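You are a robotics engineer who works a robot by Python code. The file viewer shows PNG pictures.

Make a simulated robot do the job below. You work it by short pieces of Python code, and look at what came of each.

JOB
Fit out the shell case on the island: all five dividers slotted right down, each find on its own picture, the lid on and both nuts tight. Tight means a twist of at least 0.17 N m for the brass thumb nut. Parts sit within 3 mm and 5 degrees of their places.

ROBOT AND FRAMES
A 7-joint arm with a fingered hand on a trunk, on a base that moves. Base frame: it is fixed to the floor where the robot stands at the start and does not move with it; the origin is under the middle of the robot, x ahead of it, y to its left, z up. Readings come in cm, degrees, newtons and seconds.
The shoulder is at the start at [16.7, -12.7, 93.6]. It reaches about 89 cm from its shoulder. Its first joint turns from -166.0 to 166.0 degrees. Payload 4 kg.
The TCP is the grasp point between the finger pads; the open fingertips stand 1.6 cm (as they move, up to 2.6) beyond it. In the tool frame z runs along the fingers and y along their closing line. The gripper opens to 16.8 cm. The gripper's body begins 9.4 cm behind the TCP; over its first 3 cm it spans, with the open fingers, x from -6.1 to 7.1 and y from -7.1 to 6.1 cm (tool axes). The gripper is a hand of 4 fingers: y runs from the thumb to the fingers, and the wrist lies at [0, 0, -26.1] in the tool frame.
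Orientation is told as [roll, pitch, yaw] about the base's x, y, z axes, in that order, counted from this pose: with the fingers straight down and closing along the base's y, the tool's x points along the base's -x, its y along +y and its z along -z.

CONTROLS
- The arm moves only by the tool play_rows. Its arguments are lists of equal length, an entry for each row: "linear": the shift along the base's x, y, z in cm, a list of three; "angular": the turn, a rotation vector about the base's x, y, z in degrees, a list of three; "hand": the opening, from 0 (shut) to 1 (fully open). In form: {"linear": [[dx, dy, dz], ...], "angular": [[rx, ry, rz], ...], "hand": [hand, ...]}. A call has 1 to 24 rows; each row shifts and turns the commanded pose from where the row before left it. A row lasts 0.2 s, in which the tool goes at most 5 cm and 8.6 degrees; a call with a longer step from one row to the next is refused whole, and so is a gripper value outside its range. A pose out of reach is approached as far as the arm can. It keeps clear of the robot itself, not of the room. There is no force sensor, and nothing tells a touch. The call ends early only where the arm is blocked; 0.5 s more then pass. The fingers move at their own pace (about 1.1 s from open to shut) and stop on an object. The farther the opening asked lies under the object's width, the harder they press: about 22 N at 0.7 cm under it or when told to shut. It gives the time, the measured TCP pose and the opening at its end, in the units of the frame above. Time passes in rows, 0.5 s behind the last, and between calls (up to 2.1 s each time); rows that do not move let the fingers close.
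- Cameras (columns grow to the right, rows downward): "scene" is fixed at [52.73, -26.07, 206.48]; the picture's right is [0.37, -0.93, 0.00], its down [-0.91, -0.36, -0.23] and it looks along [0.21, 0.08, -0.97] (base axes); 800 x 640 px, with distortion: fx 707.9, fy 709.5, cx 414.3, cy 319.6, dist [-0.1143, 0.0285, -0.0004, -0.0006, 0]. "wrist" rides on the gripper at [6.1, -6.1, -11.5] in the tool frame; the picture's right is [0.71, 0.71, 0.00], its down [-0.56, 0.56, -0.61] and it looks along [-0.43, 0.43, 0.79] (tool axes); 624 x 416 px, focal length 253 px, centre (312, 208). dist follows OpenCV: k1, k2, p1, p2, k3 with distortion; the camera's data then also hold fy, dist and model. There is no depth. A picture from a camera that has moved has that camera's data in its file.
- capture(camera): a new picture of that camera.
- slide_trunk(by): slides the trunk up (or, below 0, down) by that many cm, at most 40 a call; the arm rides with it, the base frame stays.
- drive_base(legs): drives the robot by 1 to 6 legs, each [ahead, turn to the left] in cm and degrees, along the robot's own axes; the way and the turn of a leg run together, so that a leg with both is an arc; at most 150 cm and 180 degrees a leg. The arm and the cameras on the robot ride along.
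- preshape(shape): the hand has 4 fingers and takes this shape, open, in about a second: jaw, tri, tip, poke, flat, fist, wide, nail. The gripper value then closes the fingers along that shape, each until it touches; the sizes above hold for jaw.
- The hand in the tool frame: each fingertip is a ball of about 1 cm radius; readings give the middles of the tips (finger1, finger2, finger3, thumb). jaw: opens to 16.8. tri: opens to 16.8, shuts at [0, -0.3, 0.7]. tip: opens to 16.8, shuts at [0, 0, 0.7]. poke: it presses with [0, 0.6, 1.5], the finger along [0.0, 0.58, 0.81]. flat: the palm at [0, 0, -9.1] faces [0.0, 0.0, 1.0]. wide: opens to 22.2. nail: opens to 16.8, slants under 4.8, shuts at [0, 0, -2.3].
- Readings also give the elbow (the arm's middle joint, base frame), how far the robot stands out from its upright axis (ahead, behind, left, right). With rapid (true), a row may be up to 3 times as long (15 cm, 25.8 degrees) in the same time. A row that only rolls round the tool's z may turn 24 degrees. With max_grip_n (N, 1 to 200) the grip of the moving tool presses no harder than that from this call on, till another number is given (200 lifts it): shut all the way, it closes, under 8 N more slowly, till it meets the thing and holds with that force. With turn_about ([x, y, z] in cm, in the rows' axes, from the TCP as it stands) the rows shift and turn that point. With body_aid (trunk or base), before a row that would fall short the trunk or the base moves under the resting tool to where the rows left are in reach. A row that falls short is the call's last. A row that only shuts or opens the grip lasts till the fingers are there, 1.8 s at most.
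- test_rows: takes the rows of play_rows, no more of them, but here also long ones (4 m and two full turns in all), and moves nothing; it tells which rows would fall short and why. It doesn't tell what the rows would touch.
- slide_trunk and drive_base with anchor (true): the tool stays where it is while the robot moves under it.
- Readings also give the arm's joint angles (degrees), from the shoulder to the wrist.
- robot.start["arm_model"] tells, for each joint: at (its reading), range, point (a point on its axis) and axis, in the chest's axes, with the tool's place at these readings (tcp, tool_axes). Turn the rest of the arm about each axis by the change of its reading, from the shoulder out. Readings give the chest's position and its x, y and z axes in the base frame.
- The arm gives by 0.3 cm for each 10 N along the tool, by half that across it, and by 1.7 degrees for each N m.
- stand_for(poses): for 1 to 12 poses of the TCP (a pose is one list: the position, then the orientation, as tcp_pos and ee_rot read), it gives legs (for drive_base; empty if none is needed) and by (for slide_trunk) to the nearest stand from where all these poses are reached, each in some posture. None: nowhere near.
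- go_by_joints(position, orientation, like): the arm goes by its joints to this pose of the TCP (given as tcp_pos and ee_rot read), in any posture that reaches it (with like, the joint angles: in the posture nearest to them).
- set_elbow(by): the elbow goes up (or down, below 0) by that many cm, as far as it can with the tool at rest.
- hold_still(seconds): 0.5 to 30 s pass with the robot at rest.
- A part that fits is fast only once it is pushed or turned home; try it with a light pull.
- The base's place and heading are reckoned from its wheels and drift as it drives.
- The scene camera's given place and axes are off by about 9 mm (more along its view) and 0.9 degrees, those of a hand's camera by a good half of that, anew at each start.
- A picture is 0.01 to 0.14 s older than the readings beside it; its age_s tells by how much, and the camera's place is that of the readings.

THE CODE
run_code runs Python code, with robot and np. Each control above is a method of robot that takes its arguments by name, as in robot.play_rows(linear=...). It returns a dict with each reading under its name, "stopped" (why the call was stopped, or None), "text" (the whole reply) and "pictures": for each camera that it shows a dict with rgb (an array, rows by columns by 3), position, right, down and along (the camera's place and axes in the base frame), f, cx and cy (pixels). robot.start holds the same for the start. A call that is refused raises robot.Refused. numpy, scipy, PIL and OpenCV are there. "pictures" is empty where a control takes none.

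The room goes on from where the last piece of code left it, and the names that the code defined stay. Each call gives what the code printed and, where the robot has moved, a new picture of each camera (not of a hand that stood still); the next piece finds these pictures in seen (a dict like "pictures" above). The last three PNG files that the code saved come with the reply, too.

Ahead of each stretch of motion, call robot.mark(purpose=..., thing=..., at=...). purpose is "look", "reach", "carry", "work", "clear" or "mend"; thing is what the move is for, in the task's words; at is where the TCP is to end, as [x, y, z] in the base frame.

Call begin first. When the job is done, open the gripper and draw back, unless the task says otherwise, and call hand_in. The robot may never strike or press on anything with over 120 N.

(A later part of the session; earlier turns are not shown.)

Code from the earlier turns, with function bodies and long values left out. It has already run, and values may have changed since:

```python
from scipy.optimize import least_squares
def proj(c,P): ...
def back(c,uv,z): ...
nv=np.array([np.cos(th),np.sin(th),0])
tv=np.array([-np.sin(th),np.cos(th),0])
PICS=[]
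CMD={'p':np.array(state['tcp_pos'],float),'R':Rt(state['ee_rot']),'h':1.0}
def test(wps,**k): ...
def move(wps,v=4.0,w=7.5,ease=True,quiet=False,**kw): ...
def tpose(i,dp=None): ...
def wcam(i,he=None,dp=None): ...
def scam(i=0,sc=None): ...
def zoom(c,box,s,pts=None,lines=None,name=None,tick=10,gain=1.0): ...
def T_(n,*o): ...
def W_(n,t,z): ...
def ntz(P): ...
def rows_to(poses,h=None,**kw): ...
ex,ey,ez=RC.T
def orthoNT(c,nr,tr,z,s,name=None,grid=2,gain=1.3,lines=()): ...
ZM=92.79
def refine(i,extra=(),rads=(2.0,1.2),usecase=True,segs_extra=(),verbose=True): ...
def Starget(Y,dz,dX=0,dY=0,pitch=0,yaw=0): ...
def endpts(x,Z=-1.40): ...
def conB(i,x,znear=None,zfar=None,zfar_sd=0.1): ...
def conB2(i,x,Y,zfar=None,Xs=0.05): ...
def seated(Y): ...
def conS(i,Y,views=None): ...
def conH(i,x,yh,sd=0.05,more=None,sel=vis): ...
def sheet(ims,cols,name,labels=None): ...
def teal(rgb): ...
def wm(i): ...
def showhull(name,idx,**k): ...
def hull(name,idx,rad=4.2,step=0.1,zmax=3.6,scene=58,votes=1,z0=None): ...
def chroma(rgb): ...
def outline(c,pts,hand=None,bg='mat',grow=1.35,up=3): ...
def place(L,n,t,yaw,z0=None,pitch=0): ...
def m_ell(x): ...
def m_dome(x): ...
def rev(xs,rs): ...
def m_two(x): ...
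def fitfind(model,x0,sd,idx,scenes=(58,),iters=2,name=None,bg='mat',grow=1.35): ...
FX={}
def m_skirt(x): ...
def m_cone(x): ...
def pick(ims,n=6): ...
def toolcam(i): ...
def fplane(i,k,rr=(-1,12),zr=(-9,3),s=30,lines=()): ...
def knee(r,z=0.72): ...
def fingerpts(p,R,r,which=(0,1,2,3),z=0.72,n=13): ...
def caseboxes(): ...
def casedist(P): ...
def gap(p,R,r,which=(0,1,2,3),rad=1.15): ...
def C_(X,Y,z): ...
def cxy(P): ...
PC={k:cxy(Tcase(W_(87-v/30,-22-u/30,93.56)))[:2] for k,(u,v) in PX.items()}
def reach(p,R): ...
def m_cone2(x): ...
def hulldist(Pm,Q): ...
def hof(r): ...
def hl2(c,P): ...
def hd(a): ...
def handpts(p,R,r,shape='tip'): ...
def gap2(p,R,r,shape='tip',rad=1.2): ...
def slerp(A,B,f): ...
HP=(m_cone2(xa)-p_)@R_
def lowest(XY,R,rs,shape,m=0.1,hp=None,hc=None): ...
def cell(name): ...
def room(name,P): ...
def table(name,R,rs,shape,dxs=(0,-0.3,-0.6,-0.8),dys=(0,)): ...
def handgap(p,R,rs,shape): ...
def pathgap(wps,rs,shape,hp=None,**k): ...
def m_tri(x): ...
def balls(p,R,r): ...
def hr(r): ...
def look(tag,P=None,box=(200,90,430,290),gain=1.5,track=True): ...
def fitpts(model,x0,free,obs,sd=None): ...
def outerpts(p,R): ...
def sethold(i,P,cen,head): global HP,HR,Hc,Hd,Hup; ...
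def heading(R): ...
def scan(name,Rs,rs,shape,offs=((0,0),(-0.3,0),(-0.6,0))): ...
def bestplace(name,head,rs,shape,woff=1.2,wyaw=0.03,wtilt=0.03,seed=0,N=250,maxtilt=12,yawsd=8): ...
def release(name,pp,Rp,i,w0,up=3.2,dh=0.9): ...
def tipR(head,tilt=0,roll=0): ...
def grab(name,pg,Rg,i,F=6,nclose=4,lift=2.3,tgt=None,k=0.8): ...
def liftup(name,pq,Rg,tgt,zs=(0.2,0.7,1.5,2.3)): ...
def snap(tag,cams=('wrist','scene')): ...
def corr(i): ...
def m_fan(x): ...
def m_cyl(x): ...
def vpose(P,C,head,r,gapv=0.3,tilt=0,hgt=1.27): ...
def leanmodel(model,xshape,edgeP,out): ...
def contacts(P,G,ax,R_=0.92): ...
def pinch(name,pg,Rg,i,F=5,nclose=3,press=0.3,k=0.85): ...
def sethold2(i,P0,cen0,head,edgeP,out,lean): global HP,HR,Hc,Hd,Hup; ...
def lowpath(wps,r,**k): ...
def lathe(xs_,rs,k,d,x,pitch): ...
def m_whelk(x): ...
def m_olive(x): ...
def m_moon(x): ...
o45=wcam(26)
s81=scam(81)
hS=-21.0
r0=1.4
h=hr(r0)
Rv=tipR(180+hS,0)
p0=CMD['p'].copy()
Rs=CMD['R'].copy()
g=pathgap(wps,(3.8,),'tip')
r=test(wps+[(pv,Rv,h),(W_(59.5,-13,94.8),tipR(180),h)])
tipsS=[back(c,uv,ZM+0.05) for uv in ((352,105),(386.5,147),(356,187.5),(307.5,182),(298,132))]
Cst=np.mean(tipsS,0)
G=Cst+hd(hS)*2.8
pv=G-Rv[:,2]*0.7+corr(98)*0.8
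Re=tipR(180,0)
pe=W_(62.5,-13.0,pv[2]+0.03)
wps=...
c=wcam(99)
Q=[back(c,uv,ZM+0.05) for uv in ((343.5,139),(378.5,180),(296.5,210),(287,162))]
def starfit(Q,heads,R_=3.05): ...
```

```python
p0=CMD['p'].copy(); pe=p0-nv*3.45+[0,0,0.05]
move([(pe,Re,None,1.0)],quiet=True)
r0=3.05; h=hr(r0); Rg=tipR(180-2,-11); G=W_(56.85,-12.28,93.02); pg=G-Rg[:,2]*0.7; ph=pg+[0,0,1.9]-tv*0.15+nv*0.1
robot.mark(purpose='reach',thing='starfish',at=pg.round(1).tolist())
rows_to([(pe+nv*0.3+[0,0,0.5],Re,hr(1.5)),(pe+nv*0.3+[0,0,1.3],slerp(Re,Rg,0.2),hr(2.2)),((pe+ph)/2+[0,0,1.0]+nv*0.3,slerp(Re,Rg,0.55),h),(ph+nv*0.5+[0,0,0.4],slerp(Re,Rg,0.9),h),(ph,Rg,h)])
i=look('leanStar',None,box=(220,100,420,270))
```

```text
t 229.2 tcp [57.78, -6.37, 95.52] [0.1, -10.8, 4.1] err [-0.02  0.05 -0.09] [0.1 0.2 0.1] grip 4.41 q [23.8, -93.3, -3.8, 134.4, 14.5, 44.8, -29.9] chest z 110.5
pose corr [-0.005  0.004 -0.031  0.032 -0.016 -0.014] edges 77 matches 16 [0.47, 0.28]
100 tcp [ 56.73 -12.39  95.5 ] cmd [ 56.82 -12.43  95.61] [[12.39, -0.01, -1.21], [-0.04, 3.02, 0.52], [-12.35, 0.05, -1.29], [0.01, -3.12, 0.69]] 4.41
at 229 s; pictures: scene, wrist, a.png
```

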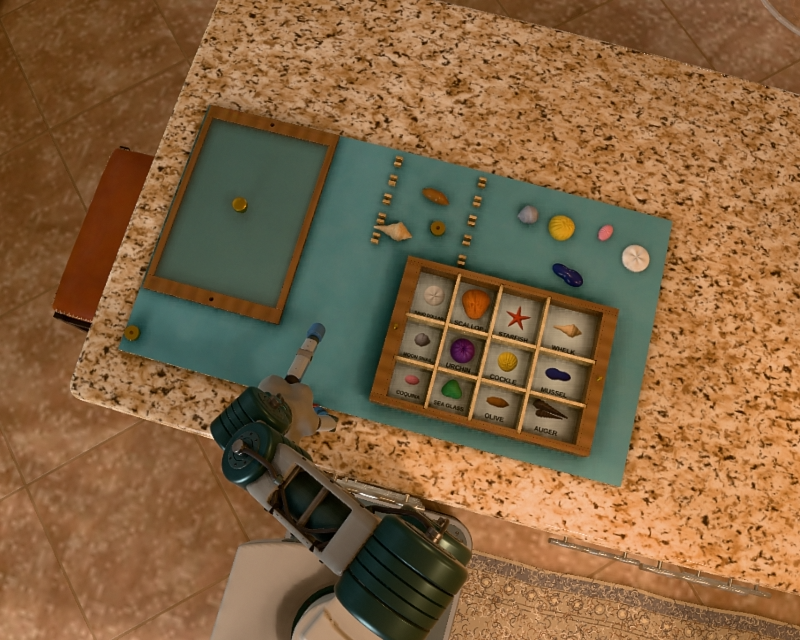

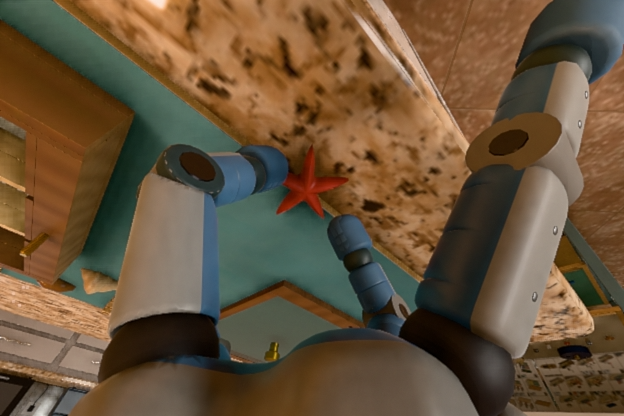

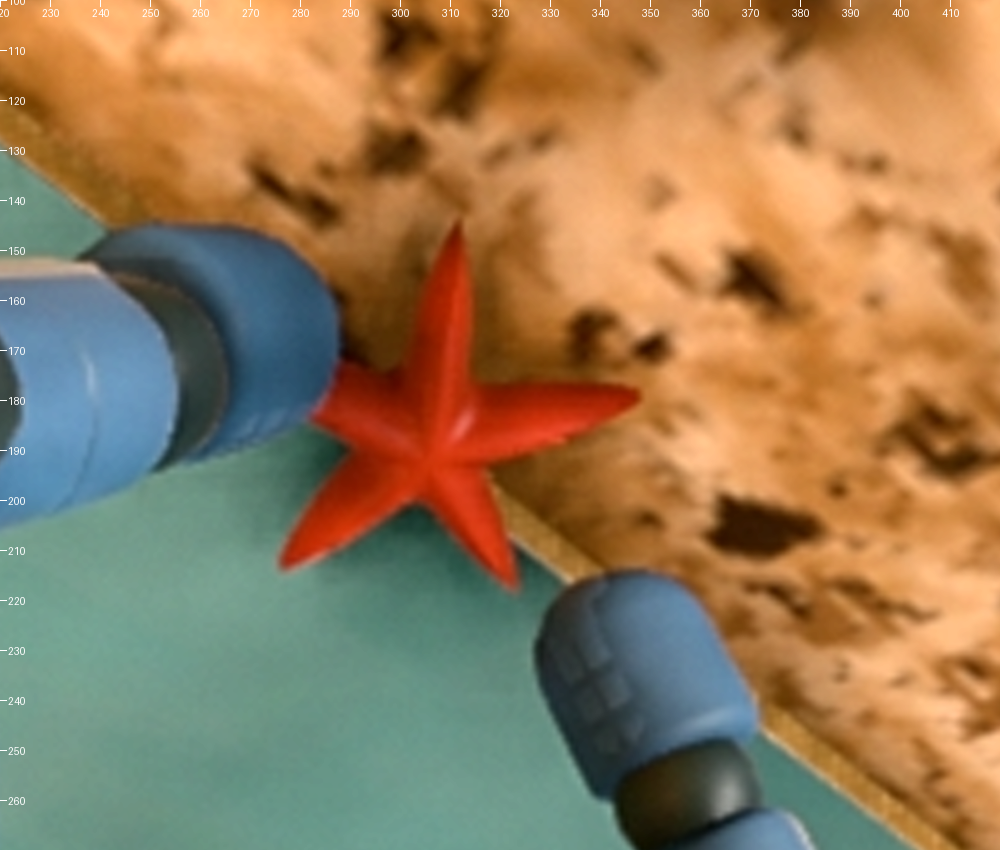

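```python
def m_star(x):
    a=np.radians(np.arange(5)*72.); O=np.stack([3.05*np.cos(a),3.05*np.sin(a),0*a],1)
    return place(np.concatenate([O,O*0.8+[0,0,0.6],O*0.45+[0,0,0.95],[[0,0,1.1]]]),*x[:3])
c=wcam(100); E0=W_(58.17,0,ZM); mls=leanmodel(m_star,np.zeros(3),E0,-nv)
uv=np.array([(276,214),(323,218),(348,179),(311.5,144)])
s=least_squares(lambda x:(proj(c,mls(x)[:4])-uv).ravel(),[57.5,-12.3,0,10]); xl=s.x; print(xl.round(2),s.fun.round(1),[ntz(q) for q in mls(xl)[:5]])
print('edge',[ntz(back(c,q,ZM)) for q in ((222,131),(330,214),(390,259))])
```

```text
[ 57.68 -12.41  -1.99  17.94] [-0.4 -0.   0.4 -0.  -0.1 -0.1  0.1  0.1] [array([ 60.6 , -12.51,  93.58]), array([58.69, -9.54, 92.96]), array([ 55.41, -10.53,  91.9 ]), array([ 55.3 , -14.11,  91.86]), array([ 58.5 , -15.34,  92.9 ])]
edge [array([ 58.1 , -18.67,  92.79]), array([58.13, -9.41, 92.79]), array([58.06, -1.98, 92.79])]
at 229 s; pictures: none, as the robot has not moved
```

```python
G=W_(56.92,-12.38,93.06); pg=G-Rg[:,2]*0.7
pq=pinch('starfish',pg,Rg,100,F=6,nclose=4,press=0.2)
snap('gripStar'); j=len(PICS)-1; refine(j); print(j,ntz(tpose(j)[0]),PICS[j]['state']['fingertips'])
liftup('starfish',pq,Rg,'starfish',zs=(0.0,0.3,0.8,1.6,2.5))
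i=look('liftStar',None,box=(220,110,420,270))
sheet([zoom(wcam(k),(250,130,380,260),5,gain=1.5) for k in (j,i)],2,'a.png')
```

```text
t 230.1 tcp [57.64, -6.38, 93.86] [0.0, -10.8, 4.0] err [-0.21  0.02  0.02] [-0.   0.2 -0. ] grip 4.42 q [23.6, -92.8, -1.3, 135.8, 13.5, 40.9, -28.8] chest z 110.51
[[12.39, -0.01, -1.21], [-0.04, 3.02, 0.52], [-12.35, 0.05, -1.29], [0.01, -3.09, 0.55]]
t 231.4 tcp [57.72, -6.5, 93.83] [-0.1, -10.8, 4.0] err [-0.13 -0.1  -0.01] [-0.1  0.2 -0. ] grip 2.42 q [23.7, -92.8, -1.4, 135.8, 13.6, 41.2, -28.9] chest z 110.51
[[12.37, -0.05, -1.27], [-0.03, 2.21, 0.76], [-12.35, 0.05, -1.29], [0.03, -2.16, 0.73]]
t 232.5 tcp [57.7, -6.41, 93.77] [0.1, -10.8, 4.0] err [-0.15 -0.01  0.13] [0.1 0.2 0. ] grip 1.98 q [23.6, -92.7, -1.2, 135.9, 13.5, 40.8, -28.8] chest z 110.51
pose corr [ 0.027  0.068 -0.006  0.01   0.016 -0.055] edges 23 matches 14 [0.5, 0.43]
101 [ 56.74 -12.34  93.73] [[11.3, -0.03, -0.38], [-0.02, 1.78, 0.63], [-11.21, -0.01, -0.29], [0.03, -1.67, 0.59]]
t 234.0 tcp [57.68, -6.3, 96.26] [0.1, -10.8, 4.1] err [-0.17  0.1  -0.08] [0.1 0.2 0.1] grip 1.93 q [23.5, -92.9, -4.9, 134.0, 14.7, 46.3, -30.4] chest z 110.5
pose corr [-0.08   0.002 -0.045  0.082  0.072 -0.047] edges 87 matches 16 [0.49, 0.24]
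102 tcp [ 56.72 -12.38  96.19] cmd [ 56.86 -12.41  96.34] [[10.21, -0.06, 0.31], [-0.02, 1.78, 0.63], [-9.83, 0.06, 0.46], [0.03, -1.67, 0.59]] 1.93
at 234 s; pictures: scene, wrist, a.png
```

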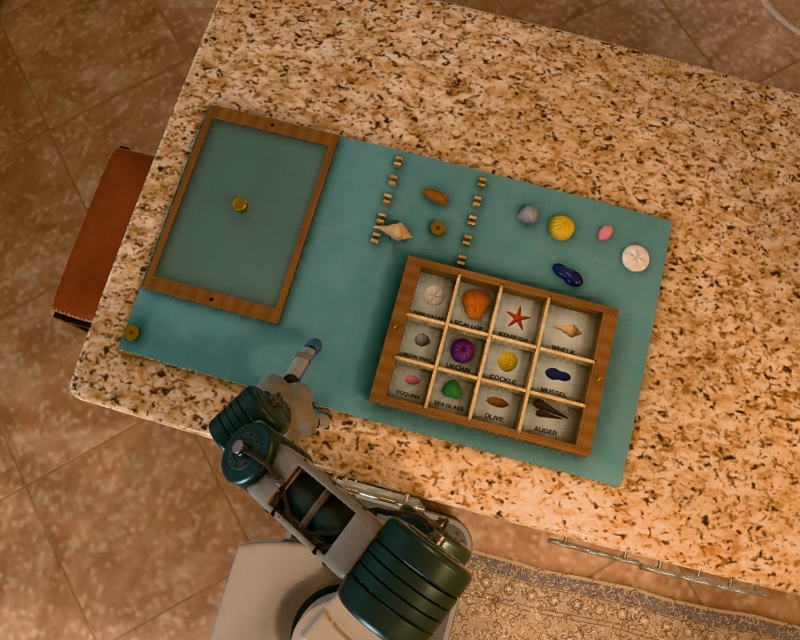

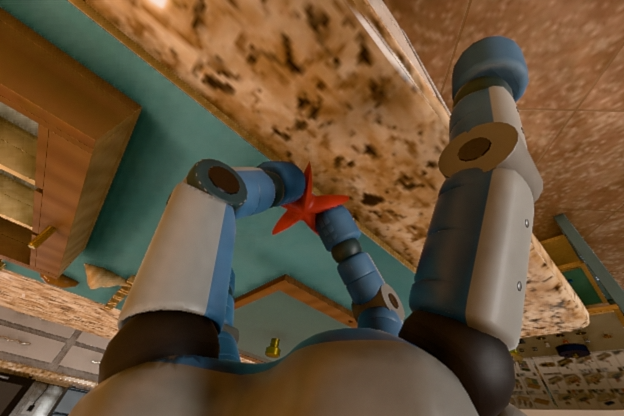

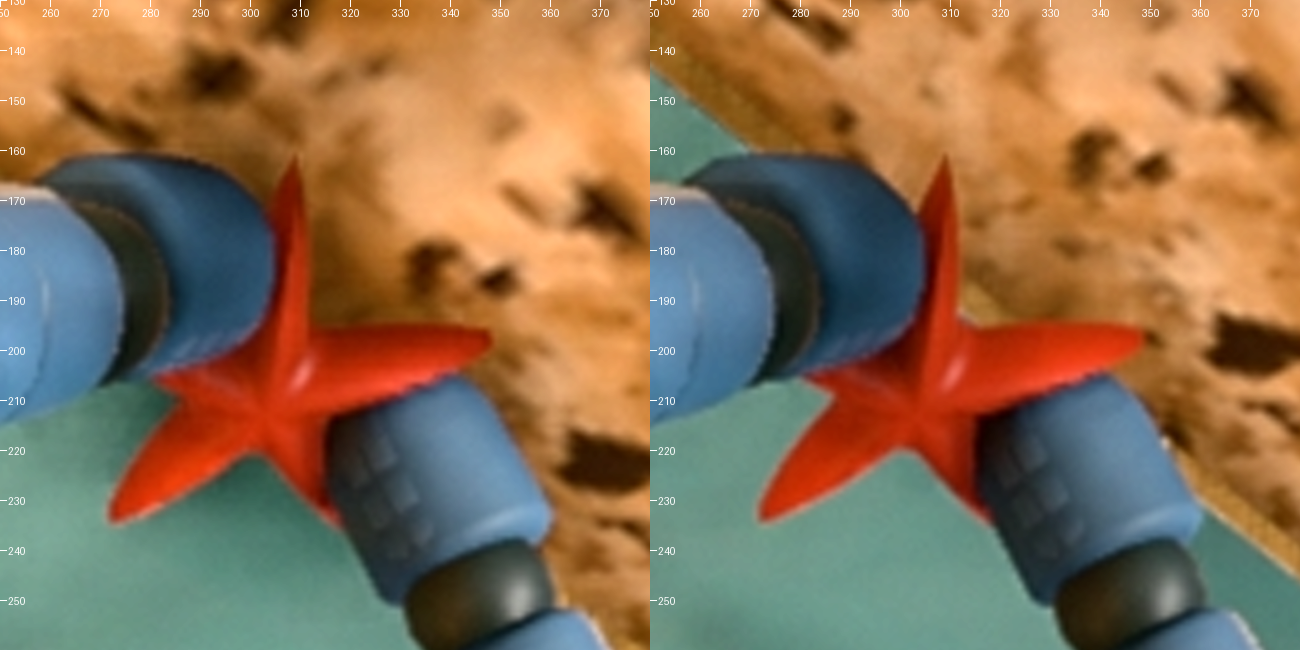

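```python
c=wcam(101); uv=np.array([(271.7,234.2),(348.7,198.2),(309,160.8)])
s=least_squares(lambda x:np.concatenate([(proj(c,mls(x)[[0,2,3]])-uv).ravel(),[(x[3]-18)/2]]),xl); xl=s.x; print(xl.round(2),s.fun.round(1))
sethold2(101,m_star(xl[:3]),W_(xl[0],xl[1],0),xl[2],E0,-nv,xl[3])
opts=[bestplace('starfish',hh,(1.9,2.0),'tip',wtilt=0.04) for hh in (0,-72,-144)]
```

```text
[ 57.69 -12.22  -1.93  18.22] [-0.3 -0.2 -0.1 -0.9  0.3  0.9  0.1]
starfish x [-0.82 -0.5   0.07  0.    0.09] heading -1 eul [-1.  7.  5.] tcp [ 6.57 -2.24 96.86] drop 1.95 room [1.8  0.56 0.82 0.68] cost 1.99
starfish x [-6.22  0.76 -0.2  -0.02  0.19] heading -78 eul [ -0.   8. -72.] tcp [ 6.88 -1.5  96.88] drop 1.97 room [1.63 0.6  0.85 0.69] cost 2.23
starfish x [ 4.47 -1.13  4.09 -0.04 -0.15] heading -139 eul [  -2.    4. -134.] tcp [ 7.56 -1.86 96.11] drop 1.25 room [1.67 0.61 0.67 0.85] cost 1.55
at 234 s; pictures: none, as the robot has not moved
```

```python
pp,Rp=opts[1]; pp=lowest(PC['starfish']+[-0.12,0.1],Rp,(1.9,2.0),'tip',m=0.08); print(cxy(pp),room('starfish',pp+HP@Rp.T))
p0=CMD['p'].copy(); Rs=CMD['R'].copy()
wps=[(p0+[0,0,2.8]+nv*2.5,slerp(Rs,Rp,0.06),0),(W_(72,-17.5,102.0),slerp(Rs,Rp,0.45),0),(C_(8.5,12,101.5),slerp(Rs,Rp,0.8),0),(pp+[0,0,3.8]+ey*1.5,Rp,0),(pp+[0,0,2.0],Rp,0,2)]
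g=pathgap(wps,(1.9,),'tip',HP); print(g); r=test(wps+[(pp,Rp,0)]); print(lowpath(wps,1.9))
if 'every row' in r['text'] and min(g)>0.8:
    robot.mark(purpose='carry',thing='starfish',at=pp.round(1).tolist()); move(wps); i=look('hoverStar','held')
```

```text
[ 6.77 -1.59 97.57] [1.53 0.7  0.76 0.78]
[7.1, 6.7, 5.6, 4.3, 3.8, 2.8, 1.7, 2.8, 2.4, 2.0, 1.8, 2.0, 1.4, 1.0]
15 every row is in reach
fingertips at the last pose, as now bent (base frame): [[80.4, -23.6, 98.6], [85.2, -32.6, 96.8], [86.6, -42.4, 95.5], [81.9, -33.7, 96.8]]
[[48.8, -11.7, 1.5], [51.8, -11.3, 3.5], [55.1, -11.4, 4.4], [58.6, -11.5, 5.5], [62.2, -11.6, 6.5], [65.7, -12.6, 7.1], [82.4, -28.8, 7.2], [84.0, -32.5, 6.7], [85.5, -36.1, 6.3], [84.8, -40.1, 6.0], [83.5, -44.3, 5.8], [82.1, -48.4, 5.5], [81.7, -50.6, 4.4], [81.7, -51.2, 3.7]]
t 237.1 tcp [83.48, -33.24, 99.34] [-0.1, 8.3, -71.8] err [-0.18  0.11 -0.23] [ 0.2 -0.   0.2] grip 1.93 q [40.6, -29.5, 27.3, 84.2, -23.0, 70.6, -2.4] chest z 110.5
pose corr [ 0.055  0.005  0.017 -0.047  0.032  0.025] edges 196 matches 81 [0.33, 0.16]
103 tcp [ 79.66 -41.84  99.39] cmd [ 79.72 -41.91  99.57] [[9.81, 0.0, 0.51], [-0.02, 1.78, 0.63], [-9.68, 0.04, 0.57], [0.03, -1.67, 0.59]] 1.93
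at 237 s; pictures: scene, wrist, a.png
```

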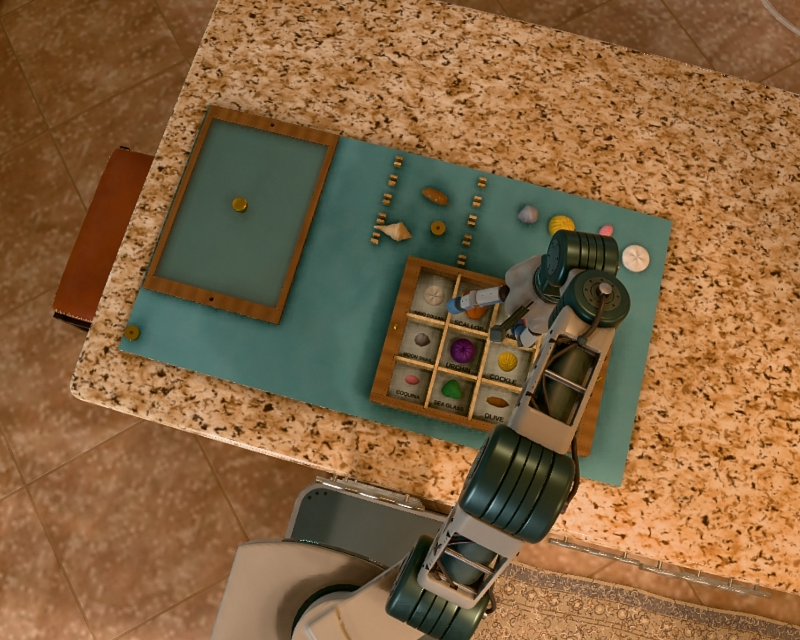

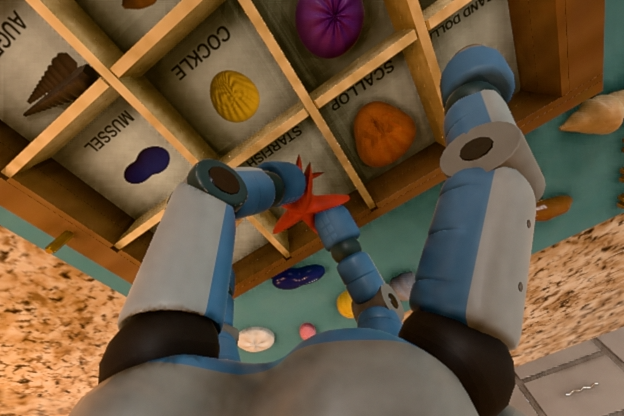

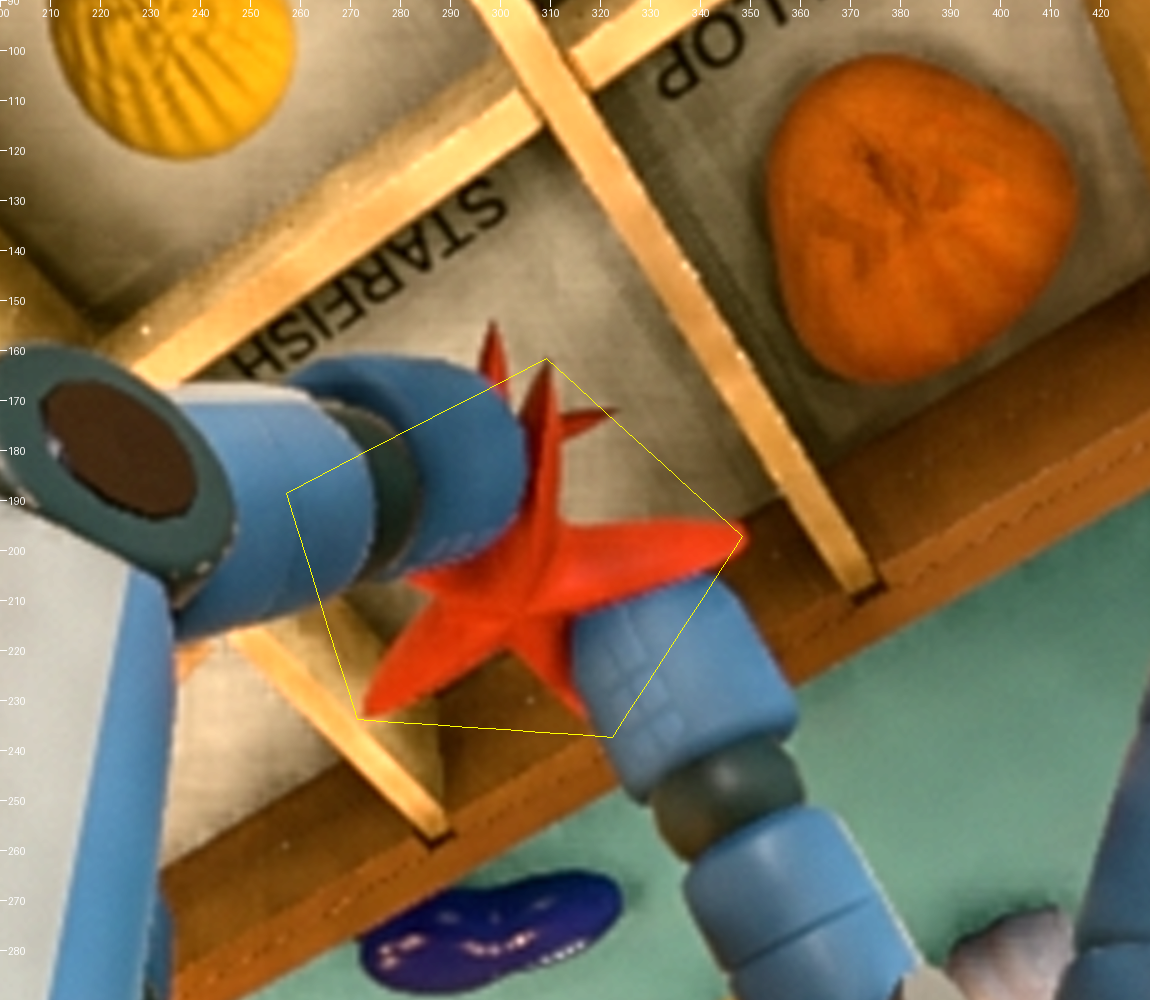

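```python
pp=opts[1][0]+[0,0,0.1]
release('starfish',pp,Rp,103,1.95,up=4.0,dh=1.0); i=look('relStar',None,box=(200,70,430,270))
```

```text
t 238.1 tcp [83.82, -33.19, 97.09] [-0.1, 8.1, -71.8] err [ 0.    0.12 -0.04] [ 0.  -0.1  0.2] grip 1.93 q [43.9, -34.6, 30.1, 84.8, -19.5, 67.1, -4.3] chest z 110.55
t 239.6 tcp [83.82, -33.32, 101.01] [0.0, 8.0, -71.9] err [ 0.   -0.01 -0.12] [-0.1 -0.2  0.1] grip 3.09 q [41.4, -30.0, 27.4, 80.9, -26.4, 73.4, 0.9] chest z 110.54
pose corr [-0.076 -0.044  0.014 -0.027 -0.012  0.061] edges 206 matches 73 [0.32, 0.14]
104 tcp [ 79.8  -41.99 101.  ] cmd [ 79.88 -41.88 101.13] [[12.19, 0.05, -1.13], [0.06, 2.42, 0.59], [-12.23, 0.02, -1.12], [-0.02, -2.4, 0.55]] 3.09
at 240 s; pictures: scene, wrist, a.png
```

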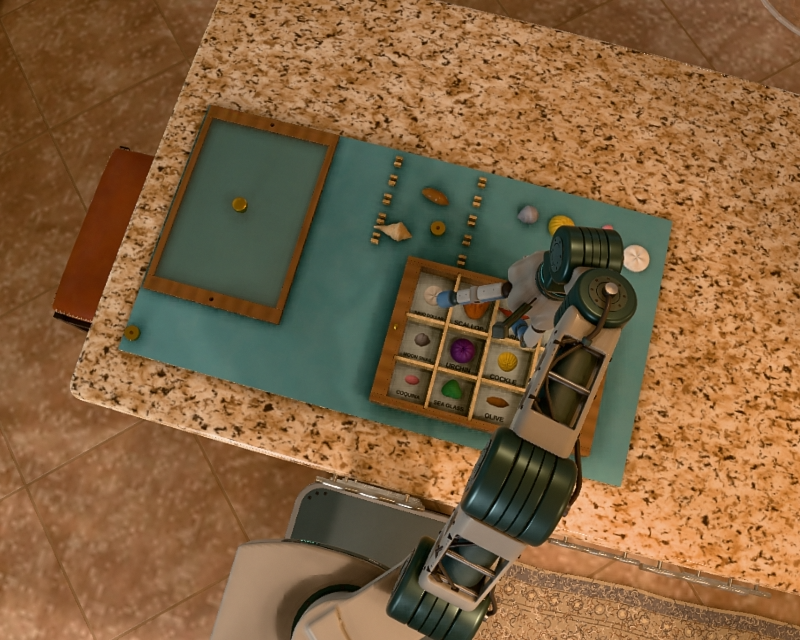

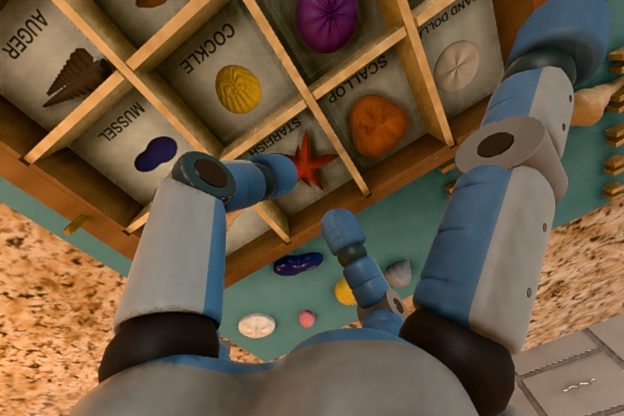

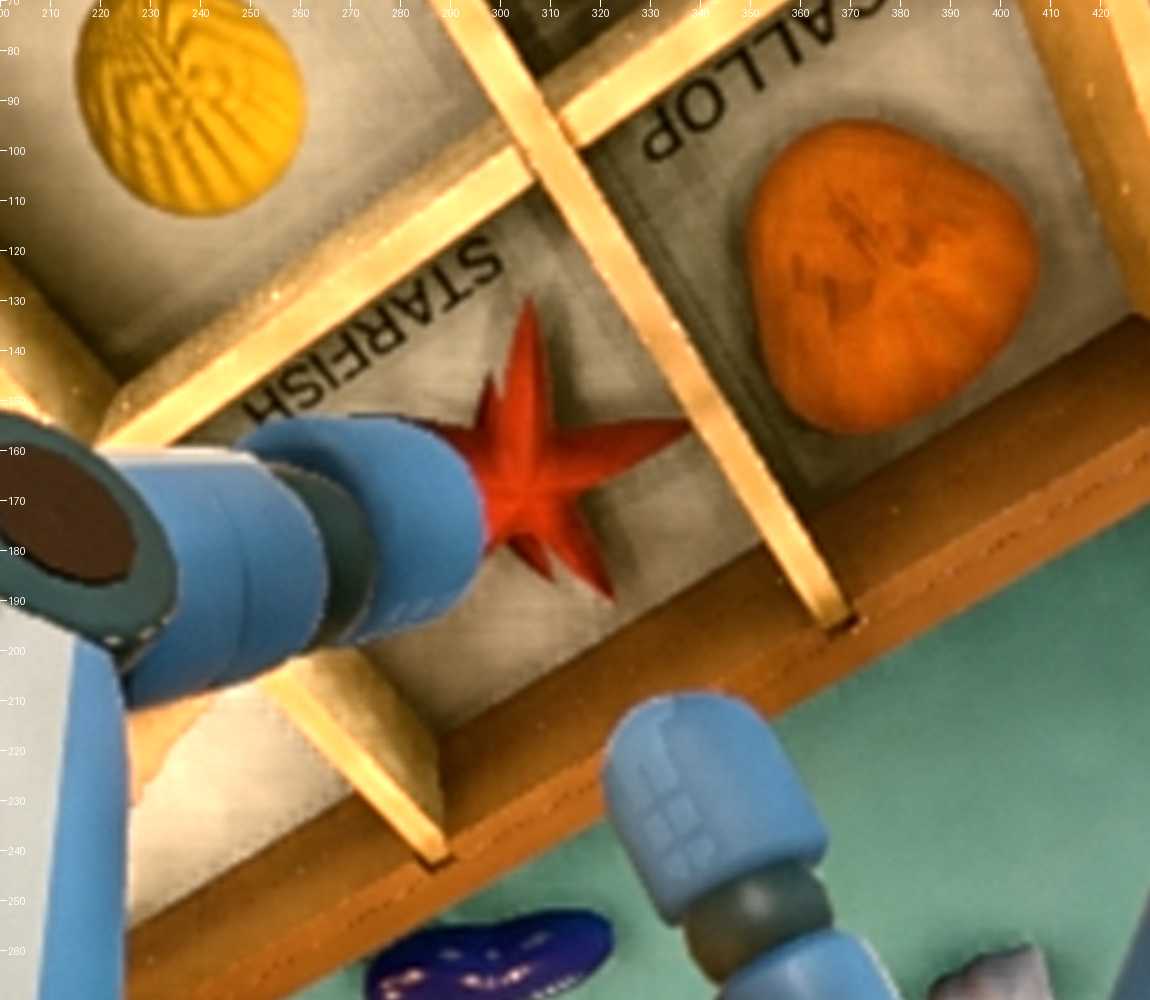

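```python
allim=[]
FX['whelk'],ims=fitfind(m_whelk,FX['whelk'],[1,1,10,.5,.5,.3,.3,.6,.3,3],[5,6,7,8,26,45,46,71,72,96,98,103],scenes=(81,),name='whelk',grow=1.12); allim+=pick(ims)
FX['olive'],ims=fitfind(m_olive,FX['olive'],[1,1,10,.3,.3,.3,.6,.2,.2,.1,.1,.2],[17,18,26,29,31,36,37,45,96,98],scenes=(81,),name='olive',grow=1.15); allim+=pick(ims)
sheet(allim,6,'a.png')
c=wcam(98); zoom(c,(20,50,290,220),4.5,lines=[(hl2(c,m_whelk(FX['whelk'])),'yellow'),(hl2(c,m_olive(FX['olive'])),'yellow')],name='b.png',gain=1.3)
orthoNT(wcam(7),(85,94),(-25,-14),92.9,70,'c.png',grid=1)
```

```text
whelk [ 89.48 -19.97 -90.21   4.41   2.38   1.72   1.37   0.05   0.54  -0.81] [(5, 21, 0.8), (6, 36, 0.7), (7, 36, 0.8), (8, 33, 0.6), (26, 15, 0.2), (45, 27, 0.5), (46, 27, 0.6), (71, 14, 0.5), (72, 18, 0.5), (98, 36, 0.7), (103, 17, 0.9), ('s81', 31, 0.8)]
olive [  97.25  -24.43 -104.35    2.51    0.95    1.63    0.03    0.34    0.5     0.88    0.84    0.43] [(17, 26, 0.6), (18, 27, 0.3), (26, 36, 0.7), (29, 36, 1.0), (31, 36, 0.3), (36, 36, 0.7), (37, 36, 0.7), (45, 36, 0.6), (96, 24, 0.5), ('s81', 36, 0.9)]
at 240 s; pictures: a.png, b.png, c.png
```

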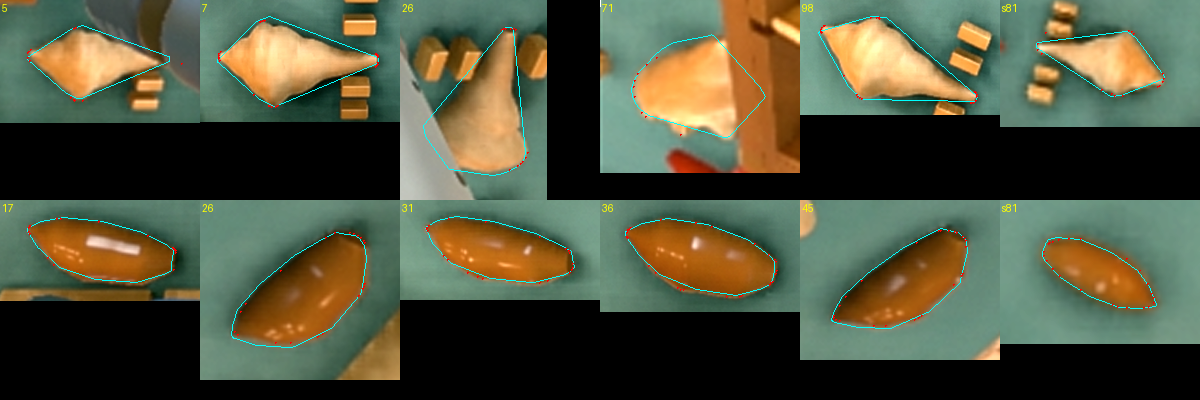

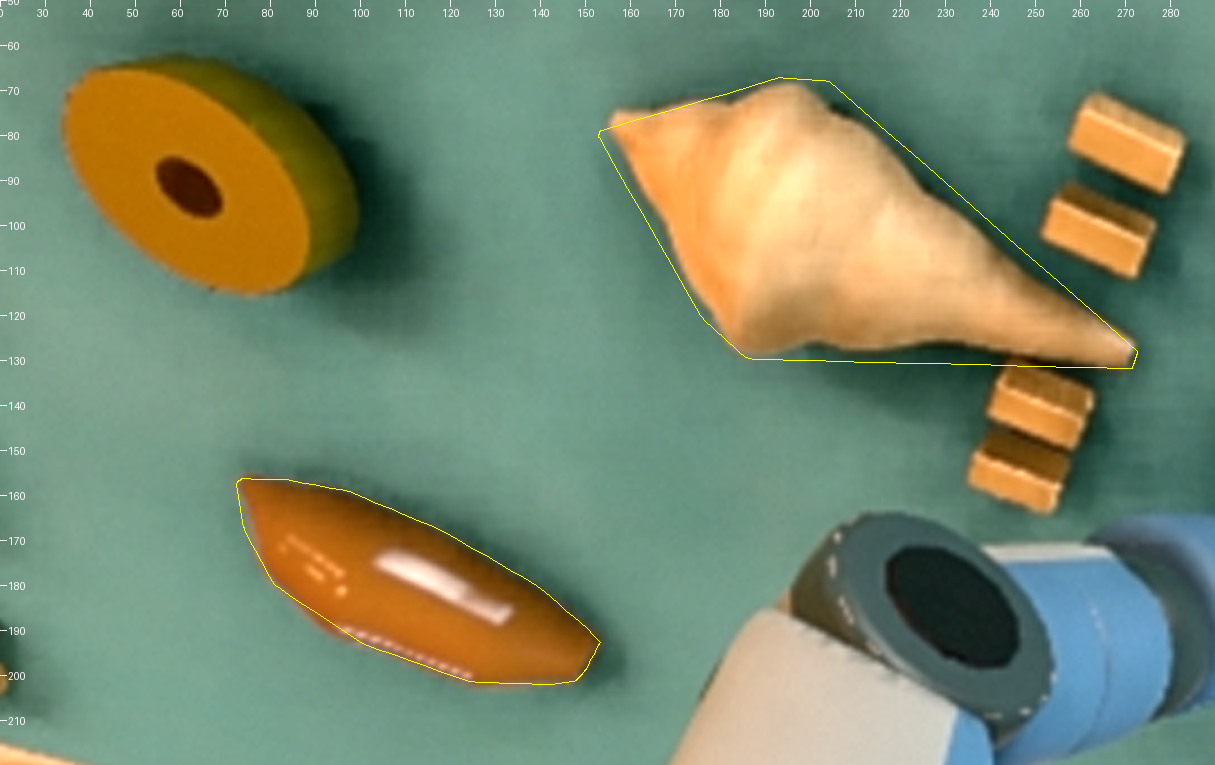

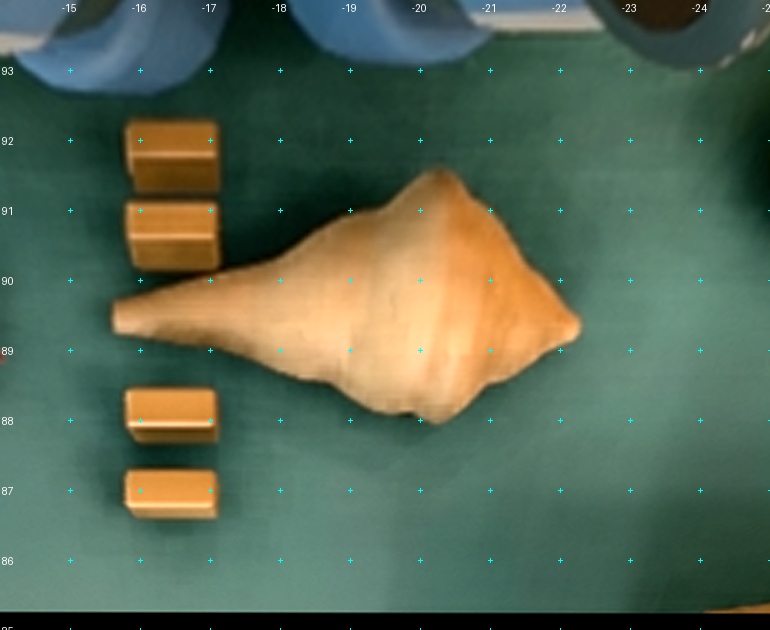

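```python
xw=FX['whelk'].copy(); xw[1]=-20.08; xw[3]=4.5; xw[4]=2.25; xw[8]=0.25; Pw=m_whelk(xw)
Rg=tipR(90,-2.5); r0=3.1; h=hr(r0); G=W_(89.5,-20.08,ZM+1.2); pg=G-Rg[:,2]*0.7
p0=CMD['p'].copy(); Rs=CMD['R'].copy()
wps=[(p0+[0,0,0.6]+tv*3+nv*1.2,slerp(Rs,Rg,0.2),h),(pg+[0,0,6.2]-tv*3-nv*1,Rg,h),(pg+[0,0,3.0],Rg,h,2.5)]
g=pathgap(wps+[(pg,Rg,h)],(r0+.15,),'tip'); print(g); r=test(wps+[(pg,Rg,h)])
if 'every row' in r['text'] and min(g)>1:
    robot.mark(purpose='reach',thing='whelk',at=pg.round(1).tolist()); move(wps); i=look('preWhelk',Pw)
```

```text
[2.1, 2.3, 2.4, 2.7, 2.5, 2.2, 1.3, 1.8, 1.7]
9 every row is in reach
fingertips at the last pose, as now bent (base frame): [[89.7, 1.7, 95.2], [93.4, -10.3, 94.0], [92.3, -22.6, 96.2], [88.6, -10.8, 94.0]]
t 241.7 tcp [90.84, -10.74, 97.48] [-0.1, -2.6, -84.0] err [-0.27 -0.16 -0.21] [-0.1  0.1 -0. ] grip 4.41 q [13.1, -31.1, 44.1, 59.9, 10.1, 76.5, 7.5] chest z 110.55
pose corr [ 0.098  0.041 -0.096  0.042 -0.09  -0.005] edges 94 matches 37 [0.31, 0.17]
105 tcp [ 89.36 -20.2   97.34] cmd [ 89.5  -20.05  97.69] [[12.43, 0.01, -1.25], [0.04, 3.03, 0.55], [-12.44, -0.01, -1.38], [-0.04, -3.08, 0.58]] 4.41
at 242 s; pictures: scene, wrist, a.png
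```

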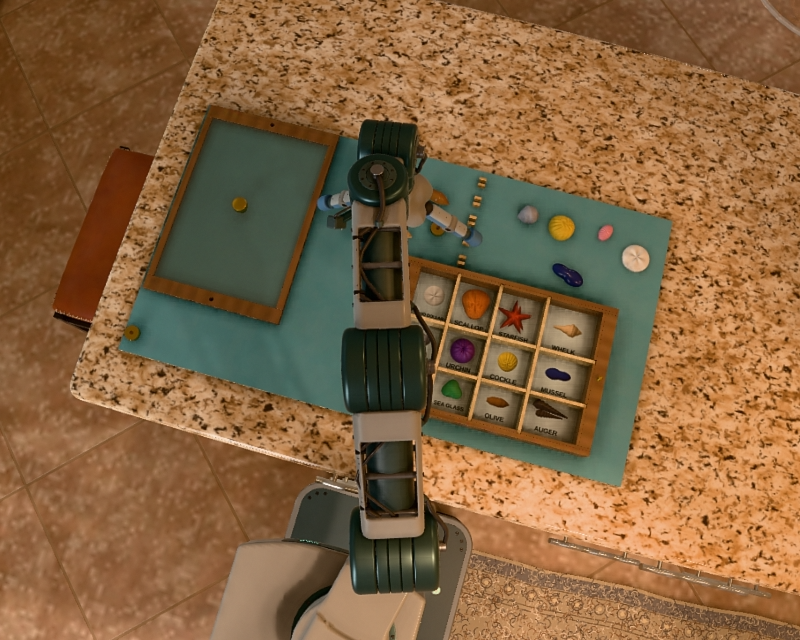

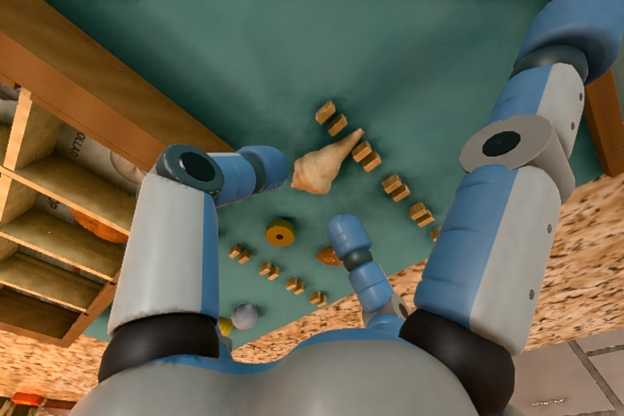

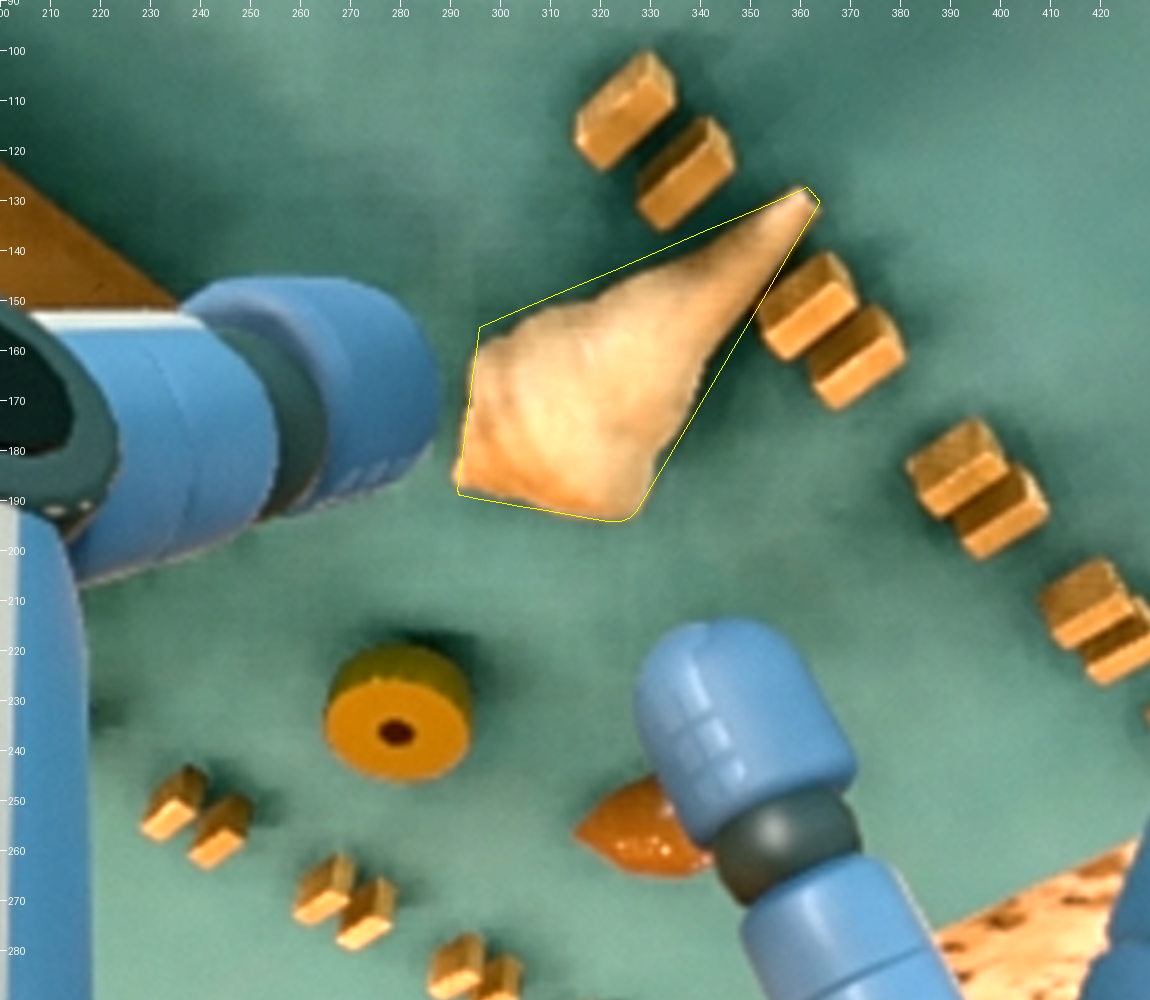

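```python
def pinch2(name,pg,Rg,i,F=6,nclose=3,press=0.25,k=0.6):
    pq=pg+corr(i)*k; dz=CMD['p'][2]-pq[2]
    rows_to([(pq+[0,0,z],Rg) for z in (2.6,1.7,0.9,0.3,0) if z<dz-0.3])
    snap('at '+name); j=len(PICS)-1; refine(j,verbose=False); e=pg-tpose(j)[0]; print(j,'off by',ntz(-e))
    e=np.clip(e,-0.3,0.3); e[abs(e)<0.05]=0; pq=pq+e
    rows_to([(pq,Rg,0.0)]*nclose+([(pq-[0,0,press*0.6],Rg,0.0),(pq-[0,0,press],Rg,0.0)] if press else []),max_grip_n=F)
    snap('grip '+name); j=len(PICS)-1; refine(j,verbose=False); print(j,'grip at',ntz(tpose(j)[0]),PICS[j]['state']['fingertips'])
    return pq,j
pq,j=pinch2('whelk',pg,Rg,105)
liftup('whelk',pq,Rg,'whelk',zs=(0.0,0.3,0.8,1.6,2.5))
i=look('liftWhelk',None)
sheet([zoom(wcam(k),(250,120,390,260),5,gain=1.5) for k in (j,i)],2,'a.png')
```

```text
t 242.8 tcp [90.88, -10.47, 94.64] [0.0, -2.6, -83.9] err [-0.3   0.02 -0.26] [-0.1 -0.   0.1] grip 4.41 q [15.5, -34.2, 46.8, 60.5, 8.1, 73.2, 10.2] chest z 110.53
106 off by [-0.08  0.19 -0.03]
t 244.2 tcp [91.13, -10.56, 94.59] [0.2, -2.4, -84.0] err [-0.15  0.1  -0.06] [ 0.1 -0.2  0. ] grip 3.06 q [15.4, -33.9, 47.1, 60.3, 8.0, 73.1, 10.1] chest z 110.53
107 grip at [ 89.6  -20.04  94.55] [[11.75, -0.02, -0.75], [-0.04, 2.21, 0.55], [-11.87, -0.04, -0.64], [0.04, -2.29, 0.6]]
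t 245.6 tcp [91.18, -10.5, 97.34] [0.2, -2.4, -83.9] err [-0.1   0.16 -0.06] [ 0.1 -0.2  0.1] grip 3.04 q [13.8, -32.2, 45.4, 57.8, 10.3, 77.2, 7.5] chest z 110.53
pose corr [ 0.034  0.003 -0.025 -0.022 -0.012 -0.029] edges 91 matches 43 [0.44, 0.12]
108 tcp [ 89.65 -19.99  97.28] cmd [ 89.67 -20.15  97.4 ] [[10.91, -0.02, -0.07], [-0.04, 2.21, 0.55], [-10.76, -0.05, 0.0], [0.04, -2.29, 0.6]] 3.04
at 246 s; pictures: scene, wrist, a.png
```

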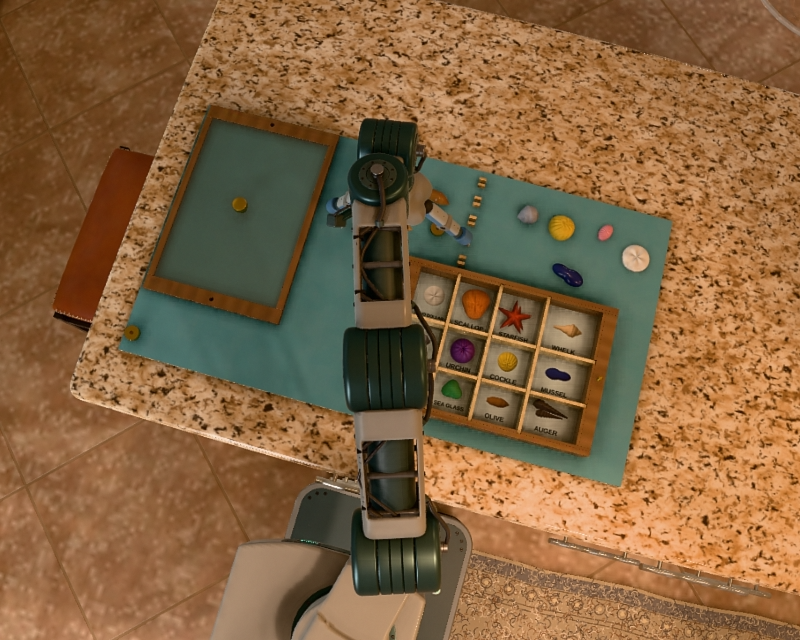

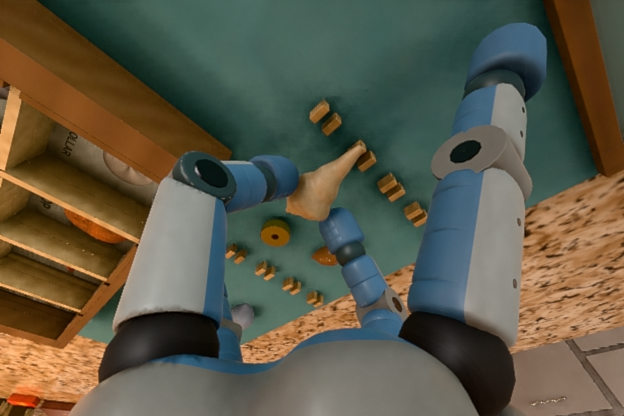

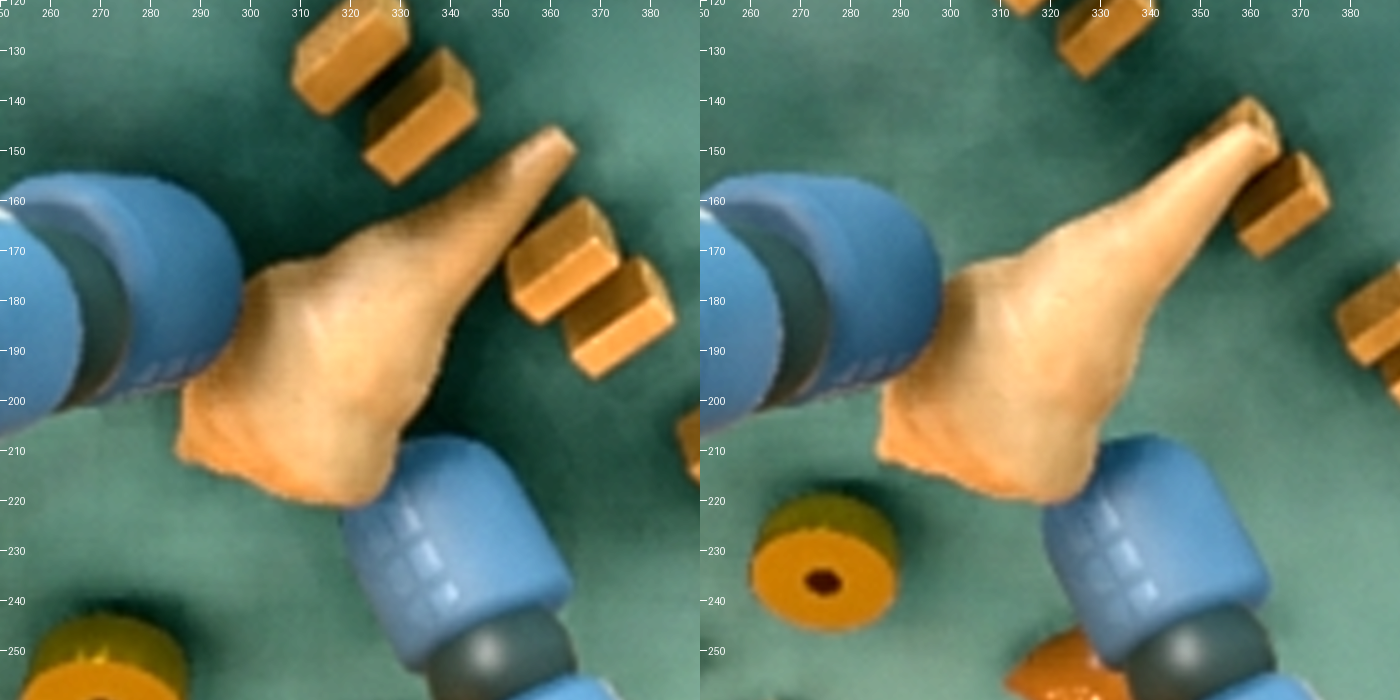

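```python
xw[0]=89.56; Pw=m_whelk(xw); sethold(107,Pw,W_(xw[0],xw[1],0)+hd(90)*1.12,-90)
pp,Rp=bestplace('whelk',-90,(2.42,2.5),'tip',wyaw=0.08)
p0=CMD['p'].copy(); Rs=CMD['R'].copy()
wps=[(p0+[0,0,2.4]-tv*2,slerp(Rs,Rp,0.1),0),(W_(87,-32,100.4),slerp(Rs,Rp,0.5),0),(W_(85.5,-47,100.4),Rp,0),(pp+[0,0,2.6]+ex*1.0,Rp,0),(pp+[0,0,1.5],Rp,0,2)]
g=pathgap(wps,(2.4,),'tip',HP); print(g); r=test(wps+[(pp,Rp,0)])
if 'every row' in r['text'] and min(g)>0.7:
    robot.mark(purpose='carry',thing='whelk',at=pp.round(1).tolist()); move(wps); i=look('hoverWhelk','held')
```

```text
whelk x [-0.94 -1.67 -7.94 -0.18 -0.02] heading -91 eul [  8.  -4. -85.] tcp [  6.98 -11.59  97.34] drop 2.00 room [2.58 1.9  1.09 0.81] cost 2.33
[2.0, 1.9, 1.6, 1.7, 1.6, 1.6, 1.5, 1.3, 1.0, 1.4, 1.0]
11 every row is in reach
fingertips at the last pose, as now bent (base frame): [[83.9, -32.4, 96.6], [87.1, -43.0, 97.0], [85.8, -53.9, 98.0], [82.7, -43.4, 96.3]]
t 248.2 tcp [84.87, -43.29, 98.6] [8.1, -3.8, -84.7] err [-0.09 -0.02 -0.24] [0.1 0.1 0.3] grip 3.02 q [48.7, -37.7, 22.5, 93.0, 4.0, 55.9, -14.7] chest z 110.67
pose corr [0.004 0.057 0.044 0.011 0.032 0.001] edges 186 matches 148 [0.4, 0.14]
109 tcp [ 79.86 -51.86  98.64] cmd [ 79.97 -51.91  98.84] [[10.91, -0.02, -0.07], [-0.04, 2.21, 0.55], [-10.76, -0.05, 0.0], [0.04, -2.29, 0.6]] 3.02
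at 248 s; pictures: scene, wrist, a.png
```

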